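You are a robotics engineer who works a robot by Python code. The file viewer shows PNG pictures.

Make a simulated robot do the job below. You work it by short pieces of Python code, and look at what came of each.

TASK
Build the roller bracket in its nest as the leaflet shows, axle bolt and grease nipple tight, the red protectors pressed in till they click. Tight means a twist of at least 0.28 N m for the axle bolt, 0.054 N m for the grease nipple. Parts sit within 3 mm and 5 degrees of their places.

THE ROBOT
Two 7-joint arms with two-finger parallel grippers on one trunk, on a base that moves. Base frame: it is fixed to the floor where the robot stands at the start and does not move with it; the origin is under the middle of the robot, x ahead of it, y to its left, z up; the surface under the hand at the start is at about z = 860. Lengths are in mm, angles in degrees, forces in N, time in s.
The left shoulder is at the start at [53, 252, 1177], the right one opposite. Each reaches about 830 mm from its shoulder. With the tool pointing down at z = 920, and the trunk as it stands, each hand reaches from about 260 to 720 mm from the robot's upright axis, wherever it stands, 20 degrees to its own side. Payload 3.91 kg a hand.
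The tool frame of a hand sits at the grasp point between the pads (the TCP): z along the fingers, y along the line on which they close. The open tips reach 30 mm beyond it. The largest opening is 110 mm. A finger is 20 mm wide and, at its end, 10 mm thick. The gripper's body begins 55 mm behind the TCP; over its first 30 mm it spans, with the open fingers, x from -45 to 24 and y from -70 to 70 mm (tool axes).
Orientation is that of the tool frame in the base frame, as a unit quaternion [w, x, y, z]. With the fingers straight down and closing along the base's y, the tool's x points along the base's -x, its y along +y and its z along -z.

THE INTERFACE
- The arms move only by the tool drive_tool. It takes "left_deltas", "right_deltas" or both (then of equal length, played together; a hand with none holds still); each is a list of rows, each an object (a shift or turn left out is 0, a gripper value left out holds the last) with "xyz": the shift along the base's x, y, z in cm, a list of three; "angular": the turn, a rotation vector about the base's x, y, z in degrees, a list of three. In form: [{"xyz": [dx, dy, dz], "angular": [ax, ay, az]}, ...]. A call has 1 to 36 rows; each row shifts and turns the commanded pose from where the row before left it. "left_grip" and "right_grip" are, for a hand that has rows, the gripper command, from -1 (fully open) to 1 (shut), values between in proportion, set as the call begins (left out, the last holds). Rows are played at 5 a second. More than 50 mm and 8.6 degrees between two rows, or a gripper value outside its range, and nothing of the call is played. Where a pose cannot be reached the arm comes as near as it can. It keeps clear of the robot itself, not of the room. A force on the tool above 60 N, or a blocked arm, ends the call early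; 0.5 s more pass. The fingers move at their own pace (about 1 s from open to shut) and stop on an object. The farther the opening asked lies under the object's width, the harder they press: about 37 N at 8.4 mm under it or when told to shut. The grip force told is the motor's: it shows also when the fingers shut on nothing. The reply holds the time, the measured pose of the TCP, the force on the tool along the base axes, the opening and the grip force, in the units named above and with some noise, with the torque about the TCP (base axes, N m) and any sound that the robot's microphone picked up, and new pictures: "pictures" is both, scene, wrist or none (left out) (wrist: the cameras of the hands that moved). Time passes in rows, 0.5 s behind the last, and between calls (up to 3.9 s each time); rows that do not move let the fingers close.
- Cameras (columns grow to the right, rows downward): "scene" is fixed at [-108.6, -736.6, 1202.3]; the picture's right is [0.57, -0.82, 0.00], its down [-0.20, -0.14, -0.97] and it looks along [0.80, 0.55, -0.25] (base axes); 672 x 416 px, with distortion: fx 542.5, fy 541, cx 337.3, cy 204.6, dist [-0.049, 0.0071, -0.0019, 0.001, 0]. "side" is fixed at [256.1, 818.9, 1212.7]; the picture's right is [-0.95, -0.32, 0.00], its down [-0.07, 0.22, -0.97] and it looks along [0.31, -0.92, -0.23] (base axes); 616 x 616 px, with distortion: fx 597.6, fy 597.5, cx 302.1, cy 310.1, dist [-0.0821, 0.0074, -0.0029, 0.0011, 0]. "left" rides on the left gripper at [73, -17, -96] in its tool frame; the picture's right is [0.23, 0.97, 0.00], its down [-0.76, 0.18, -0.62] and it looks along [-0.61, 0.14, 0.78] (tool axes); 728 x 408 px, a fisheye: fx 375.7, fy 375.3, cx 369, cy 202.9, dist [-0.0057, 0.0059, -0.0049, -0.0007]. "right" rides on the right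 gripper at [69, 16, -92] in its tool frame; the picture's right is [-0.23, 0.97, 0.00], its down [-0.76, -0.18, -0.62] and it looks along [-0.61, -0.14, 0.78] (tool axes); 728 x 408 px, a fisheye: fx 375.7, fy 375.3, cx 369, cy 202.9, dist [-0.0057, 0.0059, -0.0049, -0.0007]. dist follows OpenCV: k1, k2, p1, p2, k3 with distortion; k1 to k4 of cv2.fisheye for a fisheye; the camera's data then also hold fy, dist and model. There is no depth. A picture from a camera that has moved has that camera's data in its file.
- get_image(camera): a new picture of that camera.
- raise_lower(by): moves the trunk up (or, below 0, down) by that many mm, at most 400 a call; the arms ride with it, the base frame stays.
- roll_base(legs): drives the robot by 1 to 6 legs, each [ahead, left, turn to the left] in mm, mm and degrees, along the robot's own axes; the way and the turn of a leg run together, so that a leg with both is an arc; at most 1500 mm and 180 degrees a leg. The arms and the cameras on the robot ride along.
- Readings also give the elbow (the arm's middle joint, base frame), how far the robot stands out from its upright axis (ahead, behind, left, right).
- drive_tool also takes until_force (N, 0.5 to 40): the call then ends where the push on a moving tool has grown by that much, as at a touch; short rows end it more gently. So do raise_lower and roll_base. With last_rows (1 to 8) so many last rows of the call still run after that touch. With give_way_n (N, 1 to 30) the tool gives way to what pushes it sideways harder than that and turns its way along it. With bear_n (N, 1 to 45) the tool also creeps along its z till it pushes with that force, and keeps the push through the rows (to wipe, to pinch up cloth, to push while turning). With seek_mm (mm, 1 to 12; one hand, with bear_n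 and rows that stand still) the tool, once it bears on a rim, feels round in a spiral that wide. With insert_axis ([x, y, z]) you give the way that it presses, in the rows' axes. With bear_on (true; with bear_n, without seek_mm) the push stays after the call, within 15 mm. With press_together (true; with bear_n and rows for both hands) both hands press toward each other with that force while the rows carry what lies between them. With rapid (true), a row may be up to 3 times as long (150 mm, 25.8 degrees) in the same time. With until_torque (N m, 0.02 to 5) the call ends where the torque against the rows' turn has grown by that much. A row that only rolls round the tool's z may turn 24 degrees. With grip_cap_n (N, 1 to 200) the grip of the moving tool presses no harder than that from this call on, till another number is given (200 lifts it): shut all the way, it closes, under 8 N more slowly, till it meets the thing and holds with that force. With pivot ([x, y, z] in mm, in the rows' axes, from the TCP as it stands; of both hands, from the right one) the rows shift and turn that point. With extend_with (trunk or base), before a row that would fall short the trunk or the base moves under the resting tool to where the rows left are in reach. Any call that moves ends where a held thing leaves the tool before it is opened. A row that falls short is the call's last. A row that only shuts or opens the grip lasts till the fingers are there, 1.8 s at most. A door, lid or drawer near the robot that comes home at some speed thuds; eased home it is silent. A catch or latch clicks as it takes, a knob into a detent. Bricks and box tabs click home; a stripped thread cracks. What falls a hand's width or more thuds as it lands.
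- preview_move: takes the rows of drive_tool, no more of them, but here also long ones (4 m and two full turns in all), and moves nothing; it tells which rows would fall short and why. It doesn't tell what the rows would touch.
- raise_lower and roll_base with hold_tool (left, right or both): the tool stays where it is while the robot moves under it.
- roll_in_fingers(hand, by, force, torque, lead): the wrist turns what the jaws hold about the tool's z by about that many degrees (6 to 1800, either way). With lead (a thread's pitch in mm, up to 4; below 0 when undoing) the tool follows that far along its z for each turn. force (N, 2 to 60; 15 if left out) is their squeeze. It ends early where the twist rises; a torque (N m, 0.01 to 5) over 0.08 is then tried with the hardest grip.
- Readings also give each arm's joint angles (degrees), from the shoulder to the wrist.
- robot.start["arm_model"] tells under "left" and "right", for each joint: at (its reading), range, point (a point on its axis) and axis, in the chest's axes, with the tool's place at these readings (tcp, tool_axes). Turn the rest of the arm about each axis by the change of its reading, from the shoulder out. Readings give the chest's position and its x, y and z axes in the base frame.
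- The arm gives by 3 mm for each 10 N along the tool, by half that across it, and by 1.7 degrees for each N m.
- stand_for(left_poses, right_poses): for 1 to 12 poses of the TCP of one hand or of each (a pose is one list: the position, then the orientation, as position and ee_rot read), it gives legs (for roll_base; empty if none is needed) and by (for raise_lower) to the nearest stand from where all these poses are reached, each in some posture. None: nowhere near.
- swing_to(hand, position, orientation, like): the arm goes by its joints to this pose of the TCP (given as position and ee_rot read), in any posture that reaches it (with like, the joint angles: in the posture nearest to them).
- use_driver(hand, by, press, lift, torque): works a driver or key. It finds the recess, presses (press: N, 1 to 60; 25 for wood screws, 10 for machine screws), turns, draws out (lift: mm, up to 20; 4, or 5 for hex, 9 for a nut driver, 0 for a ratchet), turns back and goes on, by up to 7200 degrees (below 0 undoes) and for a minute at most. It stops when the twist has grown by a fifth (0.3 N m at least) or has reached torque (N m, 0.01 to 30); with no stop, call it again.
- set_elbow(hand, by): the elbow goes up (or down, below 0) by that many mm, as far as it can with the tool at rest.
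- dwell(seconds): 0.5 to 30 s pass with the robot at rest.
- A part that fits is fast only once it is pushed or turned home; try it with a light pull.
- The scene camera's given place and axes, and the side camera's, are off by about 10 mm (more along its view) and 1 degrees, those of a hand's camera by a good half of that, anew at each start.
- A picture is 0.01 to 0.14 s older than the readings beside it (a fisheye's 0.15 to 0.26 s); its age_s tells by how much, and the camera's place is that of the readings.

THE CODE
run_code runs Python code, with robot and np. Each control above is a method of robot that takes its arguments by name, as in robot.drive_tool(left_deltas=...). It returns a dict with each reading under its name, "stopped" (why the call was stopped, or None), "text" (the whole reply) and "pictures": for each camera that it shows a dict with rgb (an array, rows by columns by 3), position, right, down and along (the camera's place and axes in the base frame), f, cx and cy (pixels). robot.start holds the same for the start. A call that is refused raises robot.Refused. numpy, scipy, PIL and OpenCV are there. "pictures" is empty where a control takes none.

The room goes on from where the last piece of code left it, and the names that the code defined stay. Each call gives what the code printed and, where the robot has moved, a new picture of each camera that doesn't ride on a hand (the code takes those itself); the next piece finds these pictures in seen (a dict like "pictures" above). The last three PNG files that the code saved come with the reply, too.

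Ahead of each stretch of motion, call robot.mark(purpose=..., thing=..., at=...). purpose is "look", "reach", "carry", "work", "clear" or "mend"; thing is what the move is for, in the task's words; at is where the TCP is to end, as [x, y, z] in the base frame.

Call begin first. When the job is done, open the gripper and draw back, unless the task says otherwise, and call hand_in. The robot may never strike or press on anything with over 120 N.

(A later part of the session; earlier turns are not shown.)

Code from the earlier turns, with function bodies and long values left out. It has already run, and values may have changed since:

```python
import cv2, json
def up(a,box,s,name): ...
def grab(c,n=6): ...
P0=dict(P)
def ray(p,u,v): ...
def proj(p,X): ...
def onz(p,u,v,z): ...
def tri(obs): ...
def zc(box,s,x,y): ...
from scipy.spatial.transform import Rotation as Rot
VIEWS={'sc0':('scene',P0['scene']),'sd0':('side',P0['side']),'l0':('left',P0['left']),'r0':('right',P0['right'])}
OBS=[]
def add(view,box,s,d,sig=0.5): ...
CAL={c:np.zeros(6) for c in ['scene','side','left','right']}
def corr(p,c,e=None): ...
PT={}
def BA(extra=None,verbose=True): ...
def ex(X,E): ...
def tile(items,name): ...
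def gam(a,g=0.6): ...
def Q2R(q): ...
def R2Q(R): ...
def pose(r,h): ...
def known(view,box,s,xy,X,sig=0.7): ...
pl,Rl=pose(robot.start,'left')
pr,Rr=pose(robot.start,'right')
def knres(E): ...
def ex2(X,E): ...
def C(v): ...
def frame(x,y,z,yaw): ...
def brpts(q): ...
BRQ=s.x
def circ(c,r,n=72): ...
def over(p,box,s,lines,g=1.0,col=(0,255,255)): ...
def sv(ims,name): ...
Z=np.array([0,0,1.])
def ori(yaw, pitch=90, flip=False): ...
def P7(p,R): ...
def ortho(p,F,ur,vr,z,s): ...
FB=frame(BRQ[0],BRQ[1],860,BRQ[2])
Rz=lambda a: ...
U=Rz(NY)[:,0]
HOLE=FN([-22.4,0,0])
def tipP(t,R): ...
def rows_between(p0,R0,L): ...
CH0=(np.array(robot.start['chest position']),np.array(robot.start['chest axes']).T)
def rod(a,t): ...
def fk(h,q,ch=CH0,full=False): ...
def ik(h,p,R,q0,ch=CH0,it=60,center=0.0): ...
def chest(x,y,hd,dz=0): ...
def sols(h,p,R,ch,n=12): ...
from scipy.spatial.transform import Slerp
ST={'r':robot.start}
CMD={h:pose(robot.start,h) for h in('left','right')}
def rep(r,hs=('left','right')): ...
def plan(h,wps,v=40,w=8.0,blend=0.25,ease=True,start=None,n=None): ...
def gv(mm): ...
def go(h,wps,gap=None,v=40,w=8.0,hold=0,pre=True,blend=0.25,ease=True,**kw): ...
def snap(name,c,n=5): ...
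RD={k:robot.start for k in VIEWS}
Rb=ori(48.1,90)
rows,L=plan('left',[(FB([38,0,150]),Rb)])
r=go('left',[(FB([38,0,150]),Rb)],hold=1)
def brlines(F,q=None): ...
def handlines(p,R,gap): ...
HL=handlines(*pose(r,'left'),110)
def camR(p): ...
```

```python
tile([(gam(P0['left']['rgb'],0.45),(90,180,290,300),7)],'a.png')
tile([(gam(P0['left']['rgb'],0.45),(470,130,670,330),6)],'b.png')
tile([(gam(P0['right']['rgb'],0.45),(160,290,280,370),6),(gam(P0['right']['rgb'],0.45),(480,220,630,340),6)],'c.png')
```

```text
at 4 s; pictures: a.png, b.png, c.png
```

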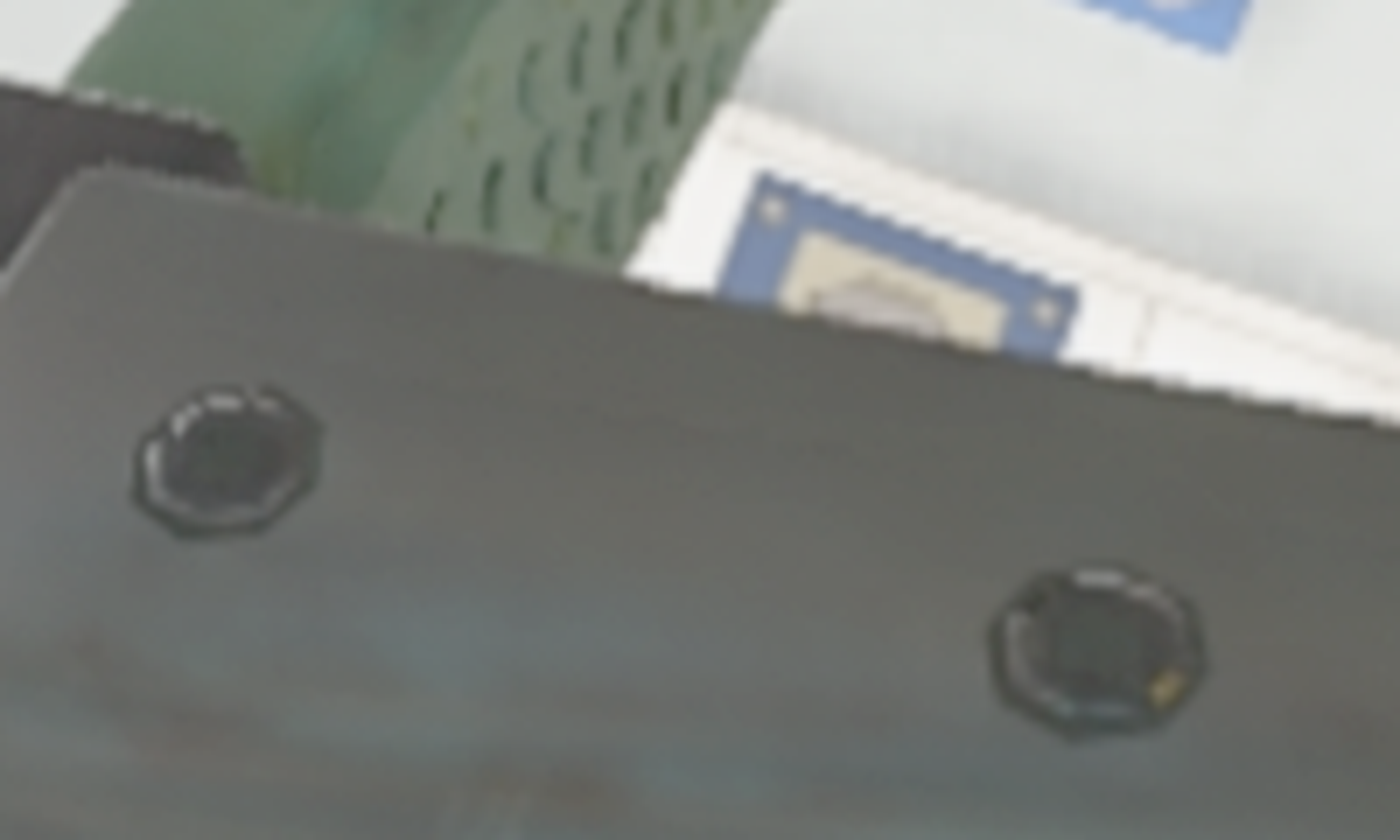

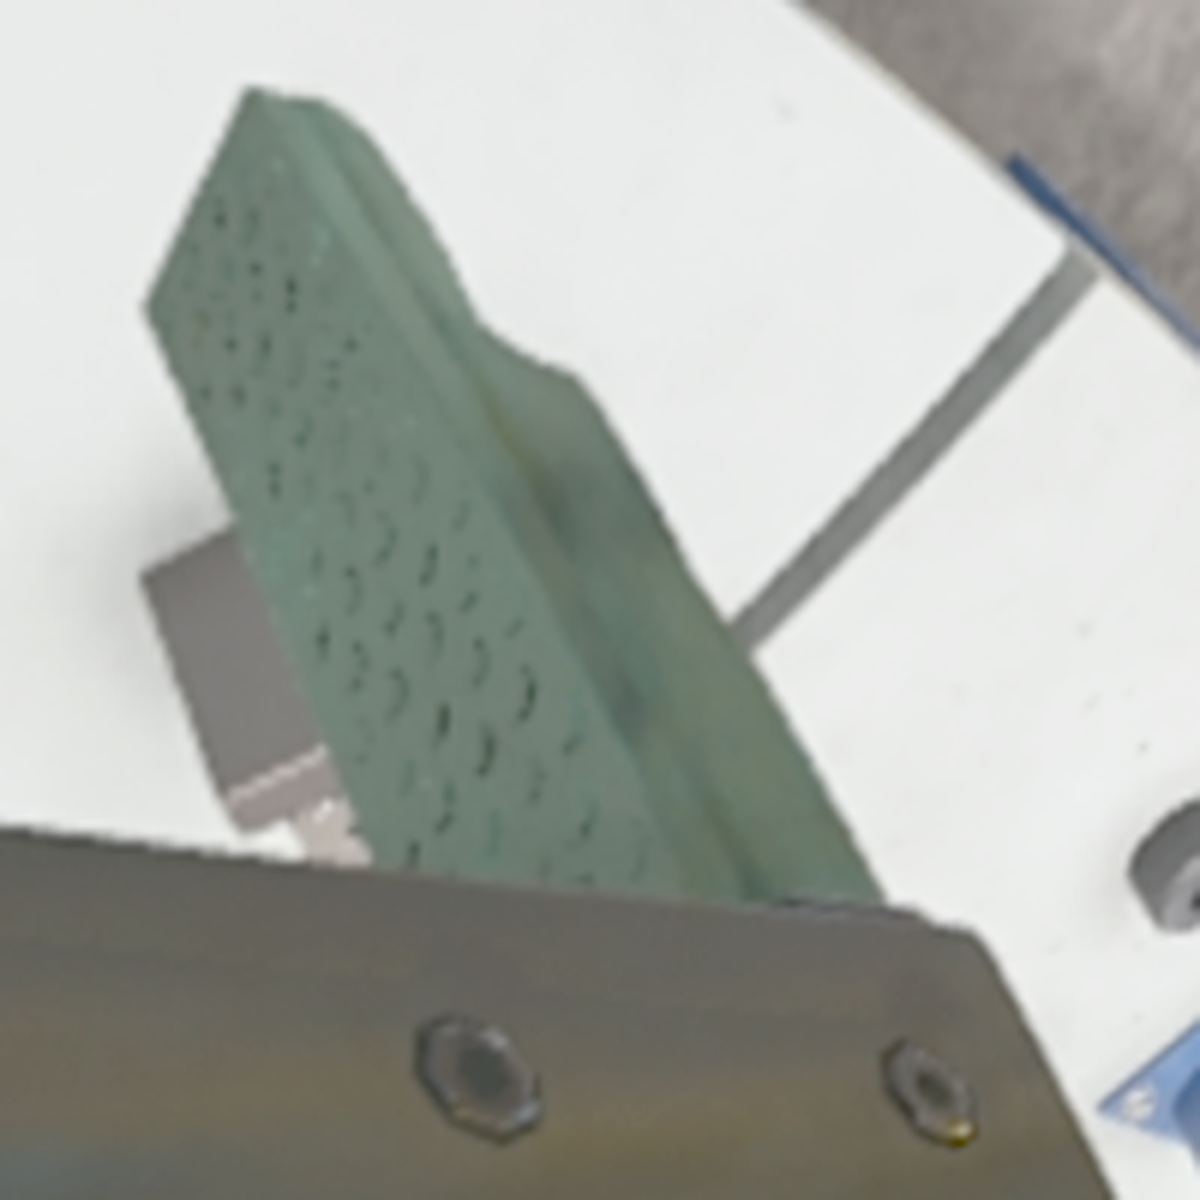

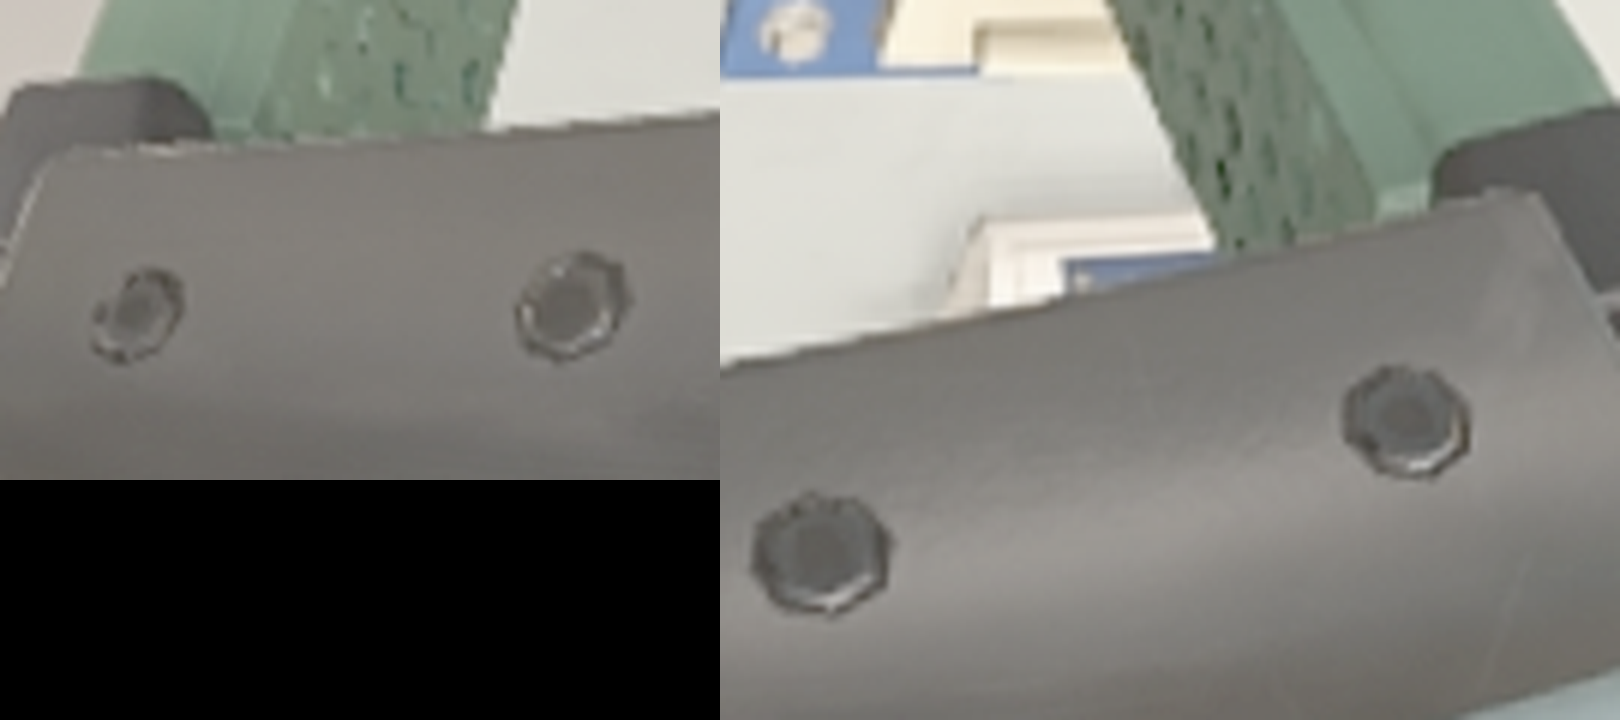

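```python
TH={};PRI={};BL={}
def par(n,v,sig=None,mean=None):
    TH[n]=np.array(v,float)
    if sig is not None: PRI[n]=(np.array(v if mean is None else mean,float),np.array(sig,float)*np.ones(len(TH[n])))
for c in('scene','side'): par(c,[*CAL[c],0],[7,7,14,.7,.7,.7,.3],[0]*7)
for c in('left','right'): par(c,[*CAL[c],0],[5,5,9,.5,.5,.5,.3],[0]*7)
def orth(R):
    a,_,b=np.linalg.svd(R);return a@b
MN={'left':(np.array([72.8,-16.8,-96.4]),orth(Rl.T@camR(P0['left'])+pose(RD['l1'],'left')[1].T@camR(VIEWS['l1'][1]))),'right':(np.array([68.8,15.8,-92.3]),orth(Rr.T@camR(P0['right'])))}
def toolof(p,h):
    R=orth(camR(p))@MN[h][1].T;return p['position']-R@MN[h][0],R
def tool(v,T=TH):
    c,p=VIEWS[v];a,R=toolof(p,c)
    if 'd_'+v in TH:
        d=T['d_'+v];return a+d[:3],Rot.from_rotvec(np.radians(d[3:])).as_matrix()@R
    return a,R
def camat(h,a,R,T=TH,p=None):
    q=dict(p or P0[h]);e=T[h];Rc=R@MN[h][1]
    q['position']=a+R@MN[h][0]+Rc@e[:3];q['right'],q['down'],q['along']=(Rc@Rot.from_rotvec(np.radians(e[3:6])).as_matrix()).T
    q['f']=P0[h]['f']*(1+e[6]/100);q['fy']=P0[h]['fy']*(1+e[6]/100);return q
def C(v,T=TH):
    c,p=VIEWS[v]
    if c in('left','right'): return camat(c,*tool(v,T),T,p)
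    e=T[c];q=corr(p,c,e);q['f']=p['f']*(1+e[6]/100);q['fy']=p['fy']*(1+e[6]/100);return q
def slack(v): 
    if 'd_'+v not in TH: par('d_'+v,[0]*6,[.7,.7,.7,.1,.1,.1])
def ob(name,v,fn,uv,sig=0.5):
    uv=np.atleast_2d(np.array(uv,float))
    if VIEWS[v][0] in('left','right'): slack(v)
    BL[name]=lambda T:((proj(C(v,T),fn(T))-uv)/sig).ravel()
class Tr(dict):
    def __init__(s,d): super().__init__(d);s.used=set()
    def __getitem__(s,k): s.used.add(k);return dict.__getitem__(s,k)
def solve(it=6,only=None,blocks=None):
    global COV,IDX
    names=list(only or TH);IDX={};n=0
    for k in names: IDX[k]=slice(n,n+len(TH[k]));n+=len(TH[k])
    for _ in range(it):
        A=np.eye(n)*1e-5;b=np.zeros(n)
        for k in names:
            if k in PRI:
                m,s=PRI[k];ii=np.arange(n)[IDX[k]];A[ii,ii]+=1/s**2;b[ii]+=(TH[k]-m)/s**2
        for bn in (blocks or BL):
            f=BL[bn];T=Tr(TH);r=f(T);ks=[k for k in T.used if k in IDX]
            if not ks or len(r)==0:continue
            J=[];ii=[]
            for k in ks:
                for j in range(len(TH[k])):
                    T2=dict(TH);x=TH[k].copy();x[j]+=1e-3;T2[k]=x;J.append((f(T2)-r)/1e-3);ii.append(IDX[k].start+j)
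            J=np.array(J).T;w=1/(1+(r/2.5)**2);A[np.ix_(ii,ii)]+=J.T@(J*w[:,None]);b[ii]+=J.T@(w*r)
        d=-np.linalg.solve(A,b)
        for k in names: TH[k]=TH[k]+d[IDX[k]]
    COV=np.linalg.inv(A)
def show(*ks):
    for k in ks: print(k,TH[k],'+-',np.sqrt(np.diag(COV))[IDX[k]] if k in IDX else '')
def worst(n=8): print([(k,round(e,1)) for e,k in sorted([(float(np.sqrt(np.mean(f(TH)**2))),k) for k,f in BL.items() if len(f(TH))],reverse=True)[:n]])
OBS.append(('l1','lfBL',*zc((570,70),4,103,95),1.5))
for o in OBS:
    if o[1].startswith('br') or o[1] not in PT: continue
    if o[1] not in TH: par(o[1],PT[o[1]])
    ob(o[0]+o[1],o[0],lambda T,k=o[1]:T[k],o[2:4],o[4])
par('tz',[860],3)
for i,g in enumerate((['bFR','bFL','bBR','bBL'],['cFR','cFL','cBR','cBL'],['sFR','sFL','sBR','sBL'],['kFL','kBL','kFR'],['pFL','pFR'],['w1','w2'],['r1','r2'])):
    BL[f'lev{i}']=lambda T,g=g:(np.array([T[k][2] for k in g])-np.mean([T[k][2] for k in g]))/0.3
BL['levt']=lambda T:np.array([T[k][2]-T['tz'][0] for k in('d1','d2','d3','d4','d5')])/0.2
par('br0',BRQ[:3]);par('brs',BRQ[3:],3)
def Fb(T,k='br0'):
    q=T[k];return frame(q[0],q[1],T['tz'][0],q[2]) if len(q)==3 else frame(*q)
def brp(T,s):
    d=dict(zip('a,b,W,c,H,t,t2,hu,hv,wu,bt,BW,BH'.split(','),T['brs']));d['h']=d['W']/2;d['B']=d['BW']/2
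    return np.array(eval(s,d),float)
def obb(name,v,s,box,z,uv,sig=0.5,k='br0'):
    s=compile(s,'','eval');ob(name,v,lambda T:Fb(T,k)(brp(T,s)),[zc(box,z,*a) for a in uv],sig)
obb('brsd','sd0','[(-a,-h+c,H),(-a,h-c,H),(-a+c,-h,H),(-a+c,h,H),(b,-h,H),(-a,-h+c,H-t),(-a+c,-h,H-t),(b,-h,H-t),(-a,-h+c,t2),(-a,h-c,t2),(-a+c,-h,t2),(-a+c,h,t2),(b,-h,t2),(-a,-h+c,0),(-a+c,-h,0),(0,0,H),(0,0,t2),(hu,hv,H),(hu,-hv,H),(wu,-h,H-t),(wu,-h,t2)]',(20,385),8,[(173,478),(130,325),(285,494),(215,278),(915,372),(187,580),(305,603),(922,482),(232,905),(190,728),(345,922),(272,668),(950,785),(245,997),(365,1023),(402,349),(451,755),(713,221),(787,344),(735,520),(768,815)])
obb('brsd2','sd0','[(b+bt,-B,BH),(b+bt,B,BH),(b+bt,-B,0)]',(20,385),8,[(1075,378),(893,130),(1117,872)],0.8)
obb('brsc','sc0','[(b+bt,B,0),(b+bt,B,BH),(b+bt,-B,BH),(b+bt,-B,0),(0,0,H)]',(115,175),14,[(905,800),(872,358),(220,400),(262,853),(580,266)])
obb('brl0','l0','[(b+bt,B,0),(b+bt,B,BH)]',(470,190),10,[(230,358),(372,738)],0.8)
obb('brr0','r0','[(b+bt,B,0)]',(465,105),5.5,[(1398,502)],0.8)
obb('brl1','l1','[(0,0,H),(hu,hv,H),(hu,-hv,H),(b,h,H),(b,-h,H)]',(255,0),6,[(843,78),(984,705),(414,591),(1116,884),(202,709)],0.5)
obb('brl1b','l1','[(b+bt,B,BH),(b+bt,-B,BH),(0,0,t2)]',(255,0),6,[(1155,1075),(62,875),(802,-12)],1.2)
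par('scr',[24,25,46,-66],[2,5,5,5]);par('pad',[9.3,30,55],[.7,.5,.3])
def tp(T,v,pts):
    a,R=tool(v,T);return np.array(pts,float)@R.T+a
def scr(T):
    x,a,b,z=T['scr'];return [[x,-b,z],[x,-a,z],[x,a,z],[x,b,z]]
def padc(T):
    w,z,g=T['pad'];return [[w,-g,z],[-w,-g,z],[w,g,z],[-w,g,z]]
ob('scl','l0',lambda T:tp(T,'l0',scr(T)),[zc((90,180),7,227,461),zc((90,180),7,1095,651),zc((470,130),6,478,1077),zc((470,130),6,929,1093)],0.4)
ob('scr','r0',lambda T:tp(T,'r0',scr(T)),[zc((160,290),6,138,315),zc((160,290),6,573,306),zc((480,220),6,102,554),zc((480,220),6,687,422)],0.4)
ob('scs','sc0',lambda T:tp(T,'r0',scr(T)),[zc((95,0),6,*a) for a in[(1076,305),(973,310),(748,321),(660,326)]],0.4)
ob('pdl','l0',lambda T:tp(T,'l0',padc(T)),[zc((125,0),6,643,524),zc((125,0),6,636,795),zc((470,130),6,248,85),zc((470,130),6,141,305)],0.6)
ob('pdr','r0',lambda T:tp(T,'r0',padc(T)),[zc((190,160),7,462,88),zc((190,160),7,574,305),zc((500,110),7,85,75),zc((500,110),7,97,355)],0.6)
tips=[[0,60,30],[0,-60,30]]
ob('t1','sc0',lambda T:tp(T,'r0',tips),[zc((95,0),6,733,862),zc((95,0),6,1254,902)],0.8)
ob('t2','sc0',lambda T:tp(T,'l0',tips),[zc((95,0),6,177,767),zc((95,0),6,455,782)],0.7)
ob('t3','sd0',lambda T:tp(T,'l0',tips),[zc((300,10),5,308,1117),zc((300,10),5,402,1075)],0.7)
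ob('t4','sd0',lambda T:tp(T,'r0',tips[:1]),[zc((300,10),5,904,1002)],0.7)
ob('t5','sc1',lambda T:tp(T,'l1',tips),[zc((90,60),6,1240-704,714),zc((90,60),6,917-704,728)],0.7)
solve();show('scene','side','left','right','scr','pad','tz','br0','brs','d_l0','d_l1','d_r0','cFL','cBR','w1','rol');worst()
for h in('left','right'): print(h,camat(h,np.zeros(3),np.eye(3))['position'])
```

```text
scene [-0.34  0.1  -8.85  1.1   0.52  0.75 -0.11] +- [1.25 1.09 2.55 0.08 0.08 0.09 0.27]
side [ 1.66 -4.64 -7.69 -0.48 -0.12  0.32  0.14] +- [1.7  1.47 2.69 0.09 0.1  0.09 0.27]
left [-1.51  6.3   4.02  0.13  0.    0.59 -0.2 ] +- [0.19 0.42 0.61 0.13 0.08 0.05 0.17]
right [ -3.98  -6.08 -17.23  -0.51  -0.67  -0.    -0.02] +- [0.2  0.44 0.64 0.13 0.09 0.06 0.18]
scr [ 22.87  25.    45.53 -63.33] +- [0.38 0.16 0.29 0.46]
pad [ 9.55 29.69 55.34] +- [0.11 0.41 0.21]
tz [860.3] +- [0.75]
br0 [691.28 340.38 228.02] +- [0.67 0.71 0.16]
brs [ 33.09  61.79  79.73  13.2   77.93  15.96  14.85  48.02  23.88  36.17  19.35 101.74  76.47] +- [0.38 0.33 0.45 0.27 0.45 0.41 0.44 0.31 0.2  0.47 0.43 0.68 0.58]
d_l0 [ 0.25 -0.27  0.16 -0.1   0.01 -0.01] +- [0.53 0.56 0.53 0.08 0.09 0.08]
d_l1 [-0.32 -0.03 -0.41  0.02  0.01 -0.02] +- [0.63 0.64 0.59 0.1  0.1  0.09]
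d_r0 [ 0.11  0.32  0.18  0.05 -0.03  0.01] +- [0.61 0.64 0.56 0.07 0.09 0.08]
cFL [503.84 -79.22 878.84] +- [0.7  0.68 0.78]
cBR [ 620.22 -234.17  878.87] +- [1.4  1.02 0.83]
w1 [ 487.83 -339.29  879.04] +- [0.87 0.86 0.85]
rol [ 741.8  -508.51  898.32] +- [1.44 1.32 1.24]
[('r0bFL', 1.2), ('sd0bush', 1.1), ('sd0sFL', 1.0), ('pdr', 1.0), ('sc0cFR', 1.0), ('r0sFL', 1.0), ('sc0sFL', 0.9), ('l0bFR', 0.9)]
left [ 65.22 -16.58 -97.18]
right [  84.81   15.47 -101.97]
at 4 s; pictures: none, as the robot has not moved
```

```python
FB=Fb(TH);Rb=ori(TH['br0'][2]-180,90)
def grip(h,gap=0,n=1,**kw):
    r=robot.drive_tool(**{h+'_deltas':[{'xyz':[0,0,0]}]*n,h+'_grip':gv(gap)},**kw);rep(r,[h]);return r
r=go('left',[(FB([38,0,62]),Rb)],v=30)
snap('l2','left')
r=grip('left',0)
snap('l3','left')
robot.mark(purpose='carry',thing='roller bracket body',at=(HOLE+38*U+62*Z).tolist())
r=go('left',[(FB([38,0,110]),Rb),(FB([70,30,150]),ori(58,90))],v=30,hold=2)
snap('l4','left')
print(toolof(VIEWS['l2'][1],'left')[0],toolof(VIEWS['l3'][1],'left')[0],toolof(VIEWS['l4'][1],'left')[0])
sv(over(C('l3'),(0,0,728,408),2,brlines(FB),0.7),'a.png')
sv(over(C('l4'),(0,0,728,408),2,[],0.7),'b.png')
```

```text
t 5.8 stopped: None
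left [665.1 312.5 922.4] err [-0.77  0.37  0.1 ] rot err [ 0.21  0.09 -0.23] F [-0.7, 0.7, 0.2] M [-0.02, -0.01, 0.01] gap 109.8 0.0 q [104.9, 25.6, -85.4, 42.1, 84.2, -85.8, -115.8]
  >> left joints allow a turn about the tool's z of: [50.0, -290.0]
t 6.9 stopped: None
left [665.  311.5 922.9] err [-0.87 -0.63  0.6 ] rot err [ 0.3  -0.12 -0.23] F [1.8, -1.1, -0.1] M [0.06, 0.0, 0.05] gap 79.8 37.2 q [104.9, 25.7, -85.3, 42.3, 84.2, -85.7, -115.7]
  >> left_mean force: [0.95, -0.87, 0.03]
  >> right_mean force: [0.05, -0.18, 0.05]
  >> left joints allow a turn about the tool's z of: [50.0, -290.0]
t 9.7 stopped: None
left [ 668.2  267.7 1011.8] err [ 1.43 -0.58  1.5 ] rot err [ 0.14  0.21 -0.2 ] F [0.0, -1.4, -27.4] M [0.05, -0.01, -0.01] gap 79.8 36.9 q [113.2, 22.9, -84.9, 45.1, 86.5, -94.2, -100.0]
  >> left_mean force: [0.07, 0.05, -28.01]
  >> right_mean force: [-0.01, 0.12, -0.17]
  >> left joints allow a turn about the tool's z of: [70.0, -270.0]
[665.02 312.54 922.96] [665.4  311.9  922.99] [ 667.49  268.13 1011.69]
at 10 s; pictures: scene, side, a.png, b.png
```

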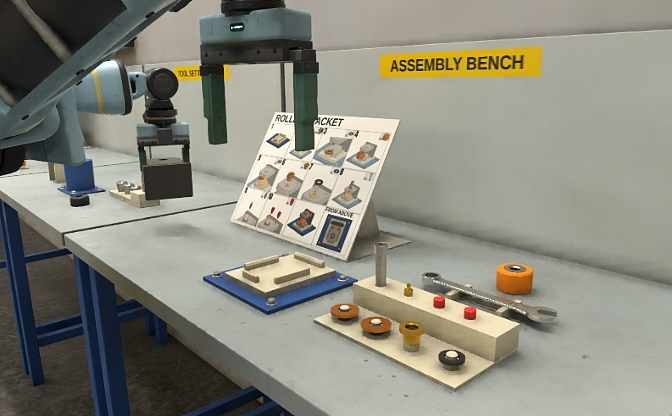

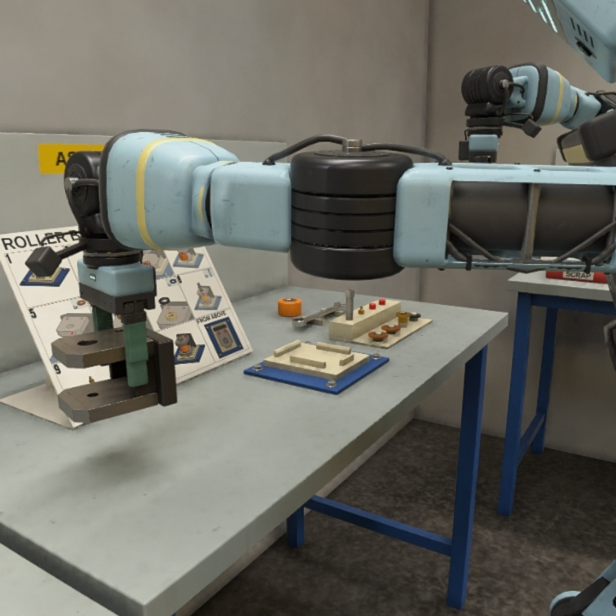

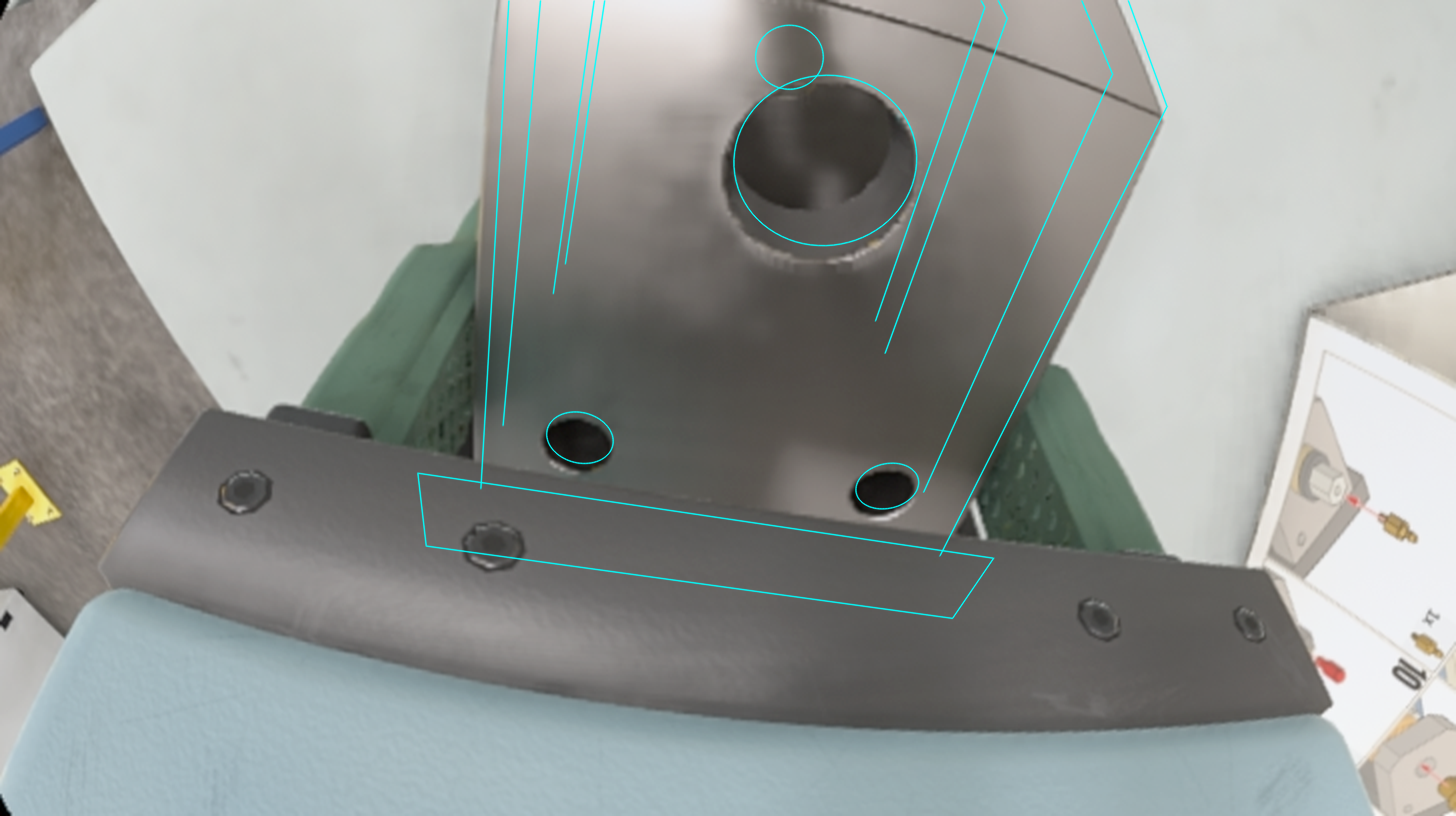

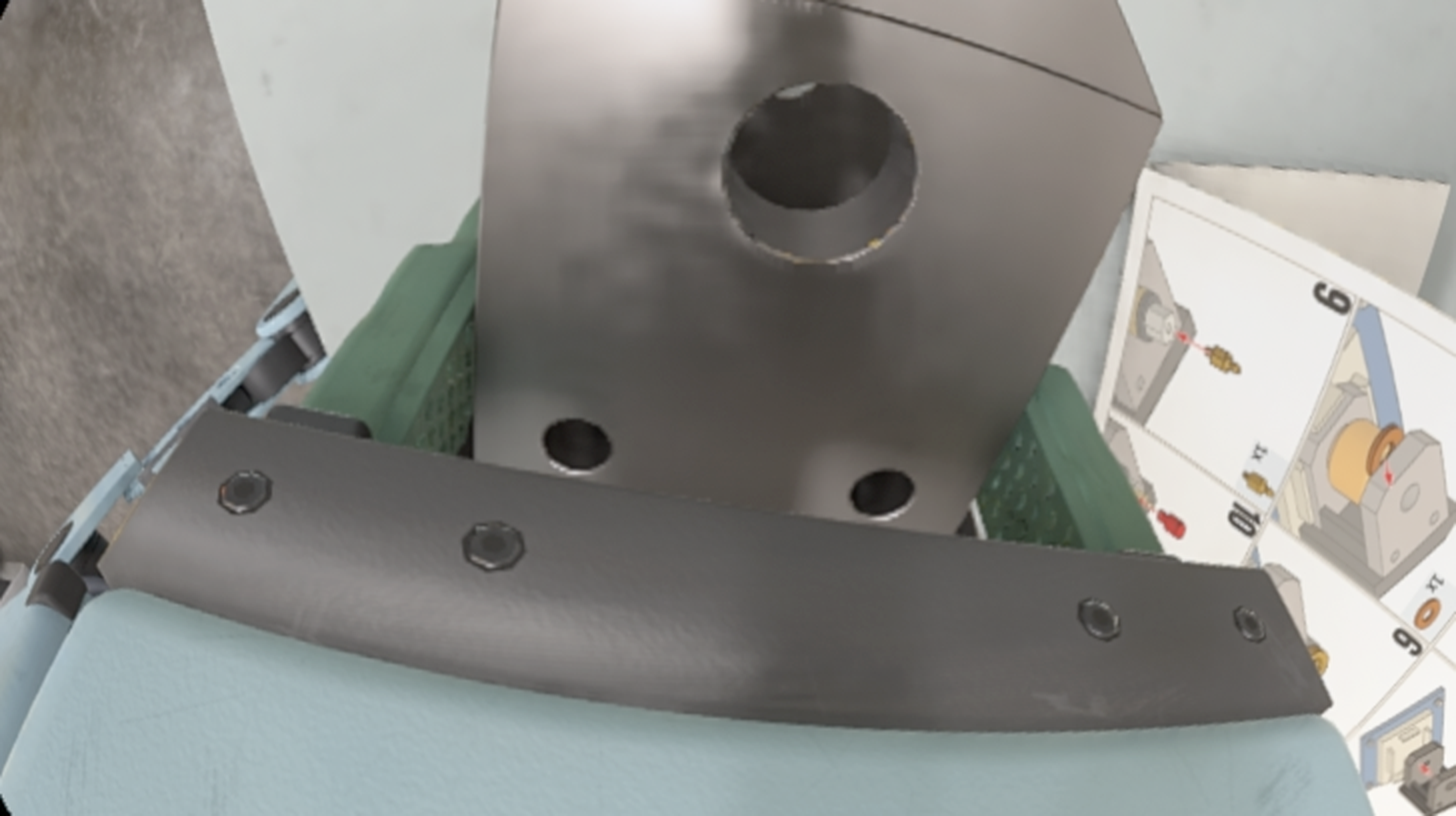

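```python
for (u,v) in[(285,315),(310,345),(230,370),(130,455),(55,590),(0,590)]:
    o,d=ray(C('l4'),u/2,v/2)
    print((u,v),[o+d*(y-o[1])/d[1] for y in(120,0,-120)])
for (u,v) in[(552,600),(600,570),(603,250),(608,350)]:
    o,d=ray(C('sd1'),u,v)
    print((u,v),[o+d*(y-o[1])/d[1] for y in(120,0,-120)])
tile([(gam(VIEWS['l4'][1]['rgb'],0.7),(0,110,200,350),4),(gam(VIEWS['sd1'][1]['rgb'],0.7),(440,0,616,616),1.6)],'a.png')
from scipy.ndimage import map_coordinates,gaussian_filter,gaussian_filter1d
def findedge(v,X,rng_=4,pol=0,ch=None,thr=3,sm=0.6,cam=None):
    p=cam or C(v);uv=proj(p,X);t=np.gradient(uv,axis=0);t/=np.linalg.norm(t,axis=1)[:,None]+1e-9;n=np.stack([t[:,1],-t[:,0]],1)
    im=VIEWS[v][1]['rgb'].astype(float);g=gaussian_filter(im@np.array(ch or [.3,.55,.15]),sm)
    s=np.arange(-rng_-1,rng_+1.01,0.1);pts=uv[:,None,:]+n[:,None,:]*s[None,:,None]
    pr_=map_coordinates(g,[pts[...,1],pts[...,0]],order=3,mode='nearest');d=np.gradient(pr_,0.1,axis=1)
    sc=np.abs(d) if pol==0 else pol*d
    k=sc[:,10:-10].argmax(1)+10;best=sc[np.arange(len(k)),k]
    o=uv+n*s[k][:,None]
    ok=(best>thr)&(k>10)&(k<len(s)-11)&(o[:,0]>2)&(o[:,1]>2)&(o[:,0]<im.shape[1]-3)&(o[:,1]<im.shape[0]-3)
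    return o,n,ok
EO={}
def edge(name,v,fn,rng_=4,pol=0,ch=None,sig=0.4,neff=6,thr=3,mask=None):
    if VIEWS[v][0] in('left','right'): slack(v)
    o,n,ok=findedge(v,fn(TH),rng_,pol,ch,thr)
    if mask is not None: ok&=mask(o)
    if ok.sum()<3: BL.pop(name,None);EO.pop(name,None);return
    s=sig*np.sqrt(max(1,ok.sum()/neff));o=o[ok];n=n[ok];EO[name]=(v,o,fn)
    BL[name]=lambda T:((proj(C(v,T),fn(T)[ok])-o)*n).sum(1)/s
def seg(a,b,n=20,t0=0.05,t1=0.95): return np.array(a,float)+np.linspace(t0,t1,n)[:,None]*(np.array(b,float)-np.array(a,float))
def arc(c,r,a0=0,a1=360,n=48):
    t=np.radians(np.linspace(a0,a1,n));return np.array(c,float)+np.stack([r*np.cos(t),r*np.sin(t),0*t],1)
def dbg(v,box,s,g=0.8,extra=[]):
    im=over(C(v),box,s,[f(TH) for (vv,o,f) in EO.values() if vv==v]+extra,g)
    for vv,o,f in EO.values():
        if vv==v:
            for a in (o-np.array(box[:2])+.5)*s-.5: cv2.circle(im,(int(round(a[0])),int(round(a[1]))),1,(255,0,0),-1)
    return im
sv(over(C('l2'),(200,0,620,290),3.6,brlines(FB)[:1]+brlines(FB)[4:8],0.7),'b.png')
```

```text
(285, 315) [array([ -7.69, 120.  , 371.41]), array([-401.41,   -0.  ,  -45.97]), array([-795.12, -120.  , -463.34])]
(310, 345) [array([137.03, 120.  , 519.47]), array([-174.8 ,    0.  ,  185.89]), array([-486.62, -120.  , -147.7 ])]
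(230, 370) [array([-44.97, 120.  , 474.97]), array([-459.77,    0.  ,  116.2 ]), array([-874.58, -120.  , -242.58])]
(130, 455) [array([-187.49,  120.  ,  584.29]), array([-682.95,    0.  ,  287.38]), array([-1178.41,  -120.  ,    -9.53])]
(55, 590) [array([-127.92,  120.  ,  815.35]), array([-589.67,    0.  ,  649.19]), array([-1051.42,  -120.  ,   483.04])]
(0, 590) [array([-396.29,  120.  ,  781.02]), array([-1009.9 ,     0.  ,   595.43]), array([-1623.51,  -120.  ,   409.85])]
(552, 600) [array([154.84, 120.  , 673.55]), array([138.22,   0.  , 580.64]), array([ 121.59, -120.  ,  487.73])]
(600, 570) [array([104.18, 120.  , 730.32]), array([ 78.92,  -0.  , 647.07]), array([  53.66, -120.  ,  563.83])]
(603, 250) [array([ 148.82,  120.  , 1128.22]), array([ 131.17,    0.  , 1112.76]), array([ 113.52, -120.  , 1097.3 ])]
(608, 350) [array([ 131.6,  120. , 1016.2]), array([111.01,   0.  , 981.65]), array([  90.42, -120.  ,  947.11])]
at 10 s; pictures: a.png, b.png
```

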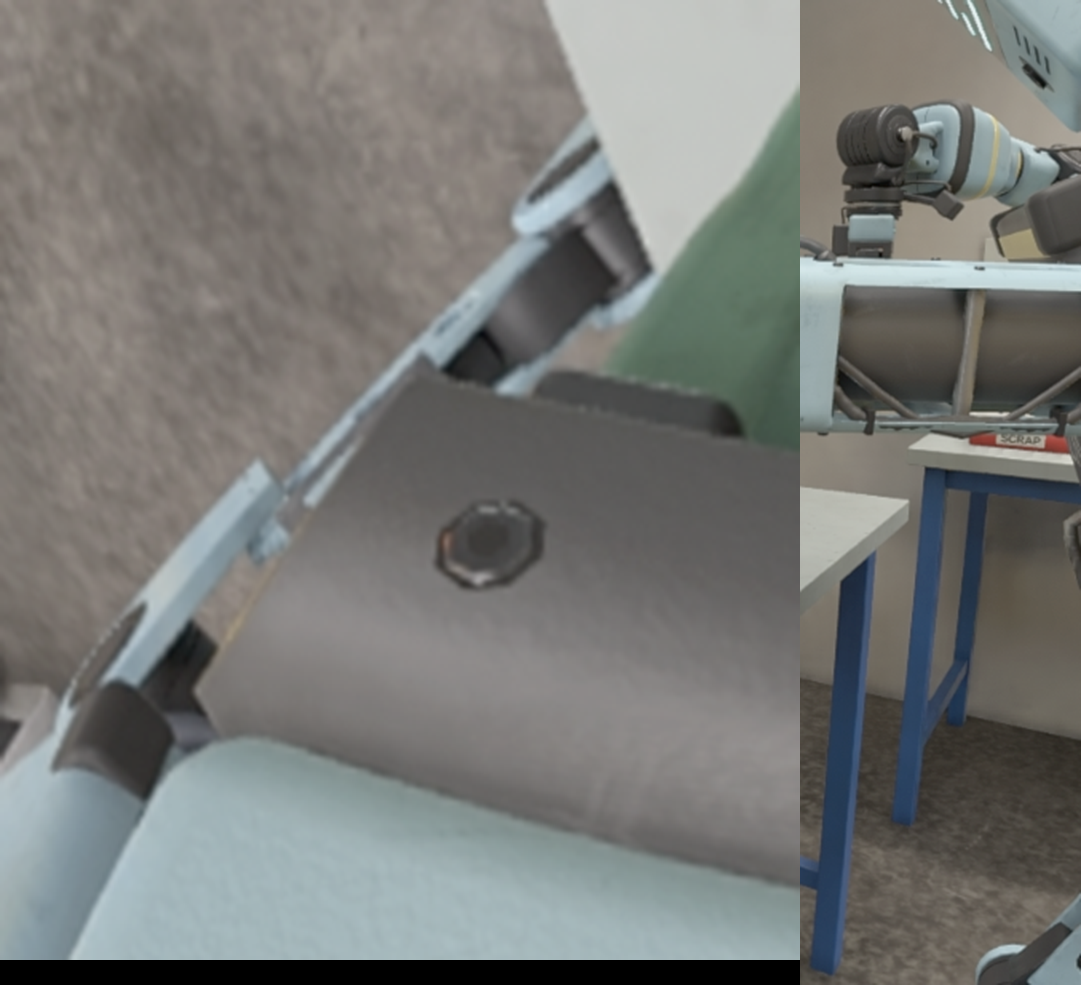

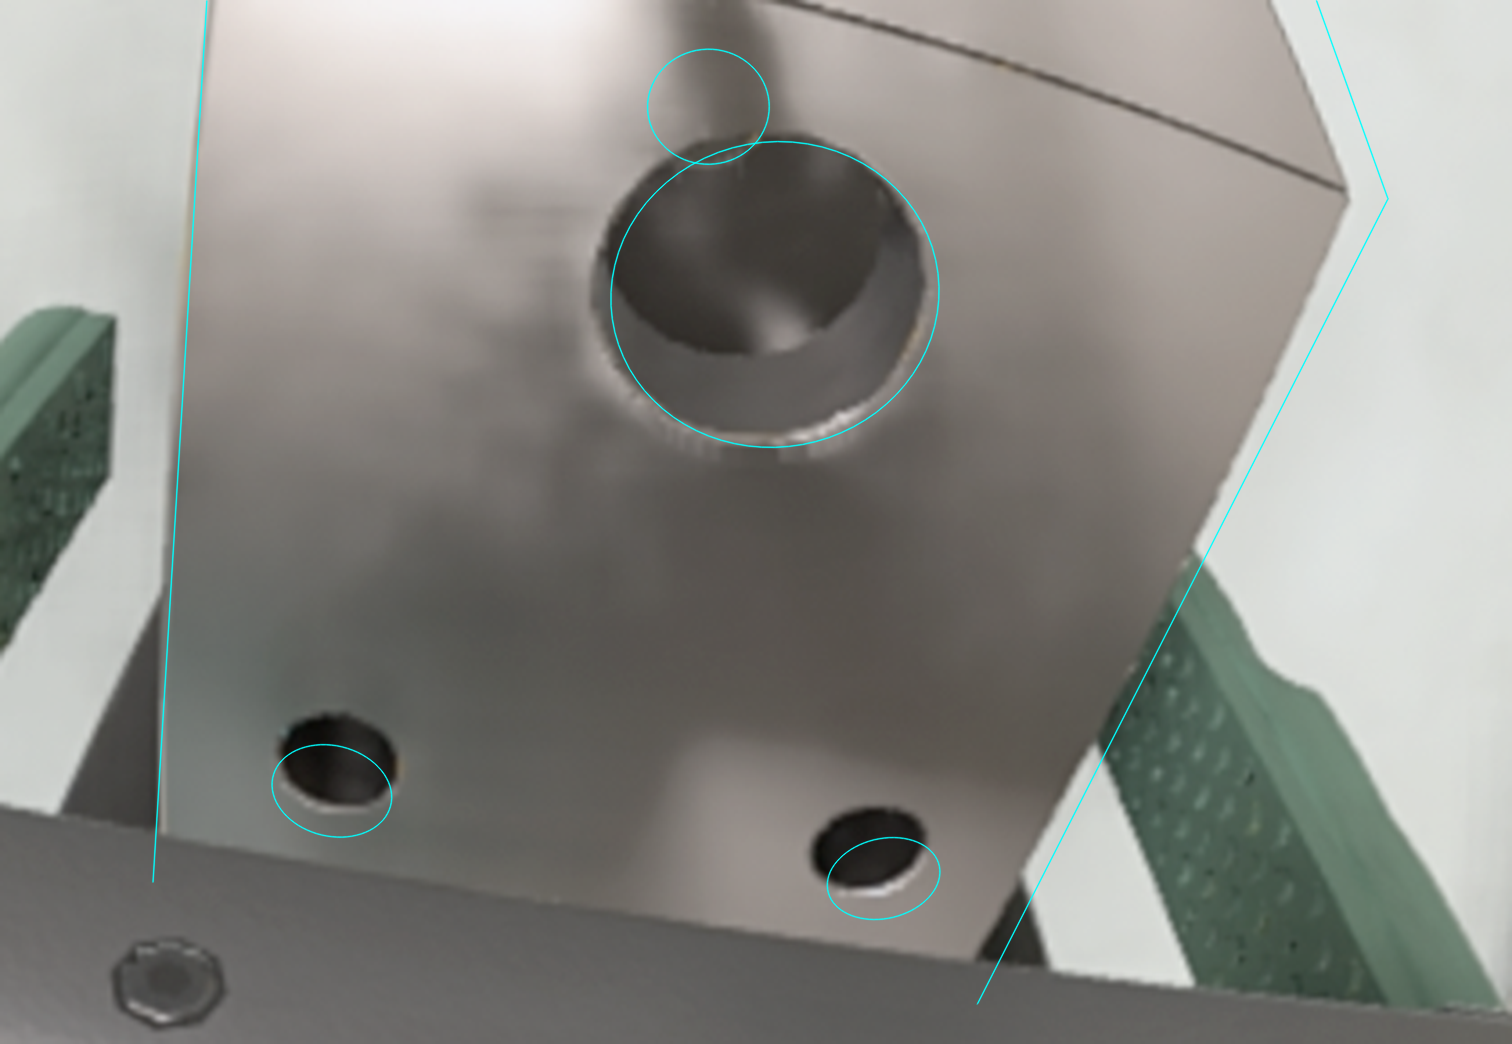

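```python
snap('l4b','left');snap('sd4','side');snap('sc4','scene')
print(toolof(VIEWS['l4b'][1],'left')[0],np.abs(VIEWS['l4b'][1]['rgb'].astype(int)-VIEWS['l4'][1]['rgb']).max())
par('hr',[11,5,6.5],1);par('br3',TH['br0'],[2,2,1]);par('brh',[38,0,62,0,0,0],[3,.15,3,.2,.3,.15])
def Fh(T,v):
    a,R=tool(v,T);q=T['brh'];Rr_=Rot.from_rotvec(np.radians(q[3:])).as_matrix()@np.diag([-1.,1,-1])
    return lambda p:(np.array(p,float)@Rr_.T+q[:3])@R.T+a
def bs(T):
    class D:pass
    d=D();d.a,d.b,d.W,d.c,d.H,d.t,d.t2,d.hu,d.hv,d.wu,d.bt,d.BW,d.BH=T['brs'];d.h=d.W/2;d.R,d.r,d.r2=T['hr'];return d
BL['gapW']=lambda T:np.array([(T['brs'][2]-80)/0.4])
BL['hold']=lambda T:((Fh(T,'l3')([[0,0,0],[60,40,0],[60,-40,0]])-Fb(T)([[0,0,0],[60,40,0],[60,-40,0]]))/[1,1,.3]).ravel()
solve(2)
sv(over(C('l3'),(200,0,620,290),3.6,brlines(Fh(TH,'l3'),[0,0,0,*TH['brs']])[:1],0.7),'a.png')
sv([over(C('sd4'),(40,310,190,435),7,brlines(Fh(TH,'l4'),[0,0,0,*TH['brs']]),0.7),over(C('sc4'),(130,140,200,210),7,brlines(Fh(TH,'l4'),[0,0,0,*TH['brs']]),0.7)],'b.png')
```

```text
[ 667.49  268.13 1011.69] 7
at 10 s; pictures: a.png, b.png
```

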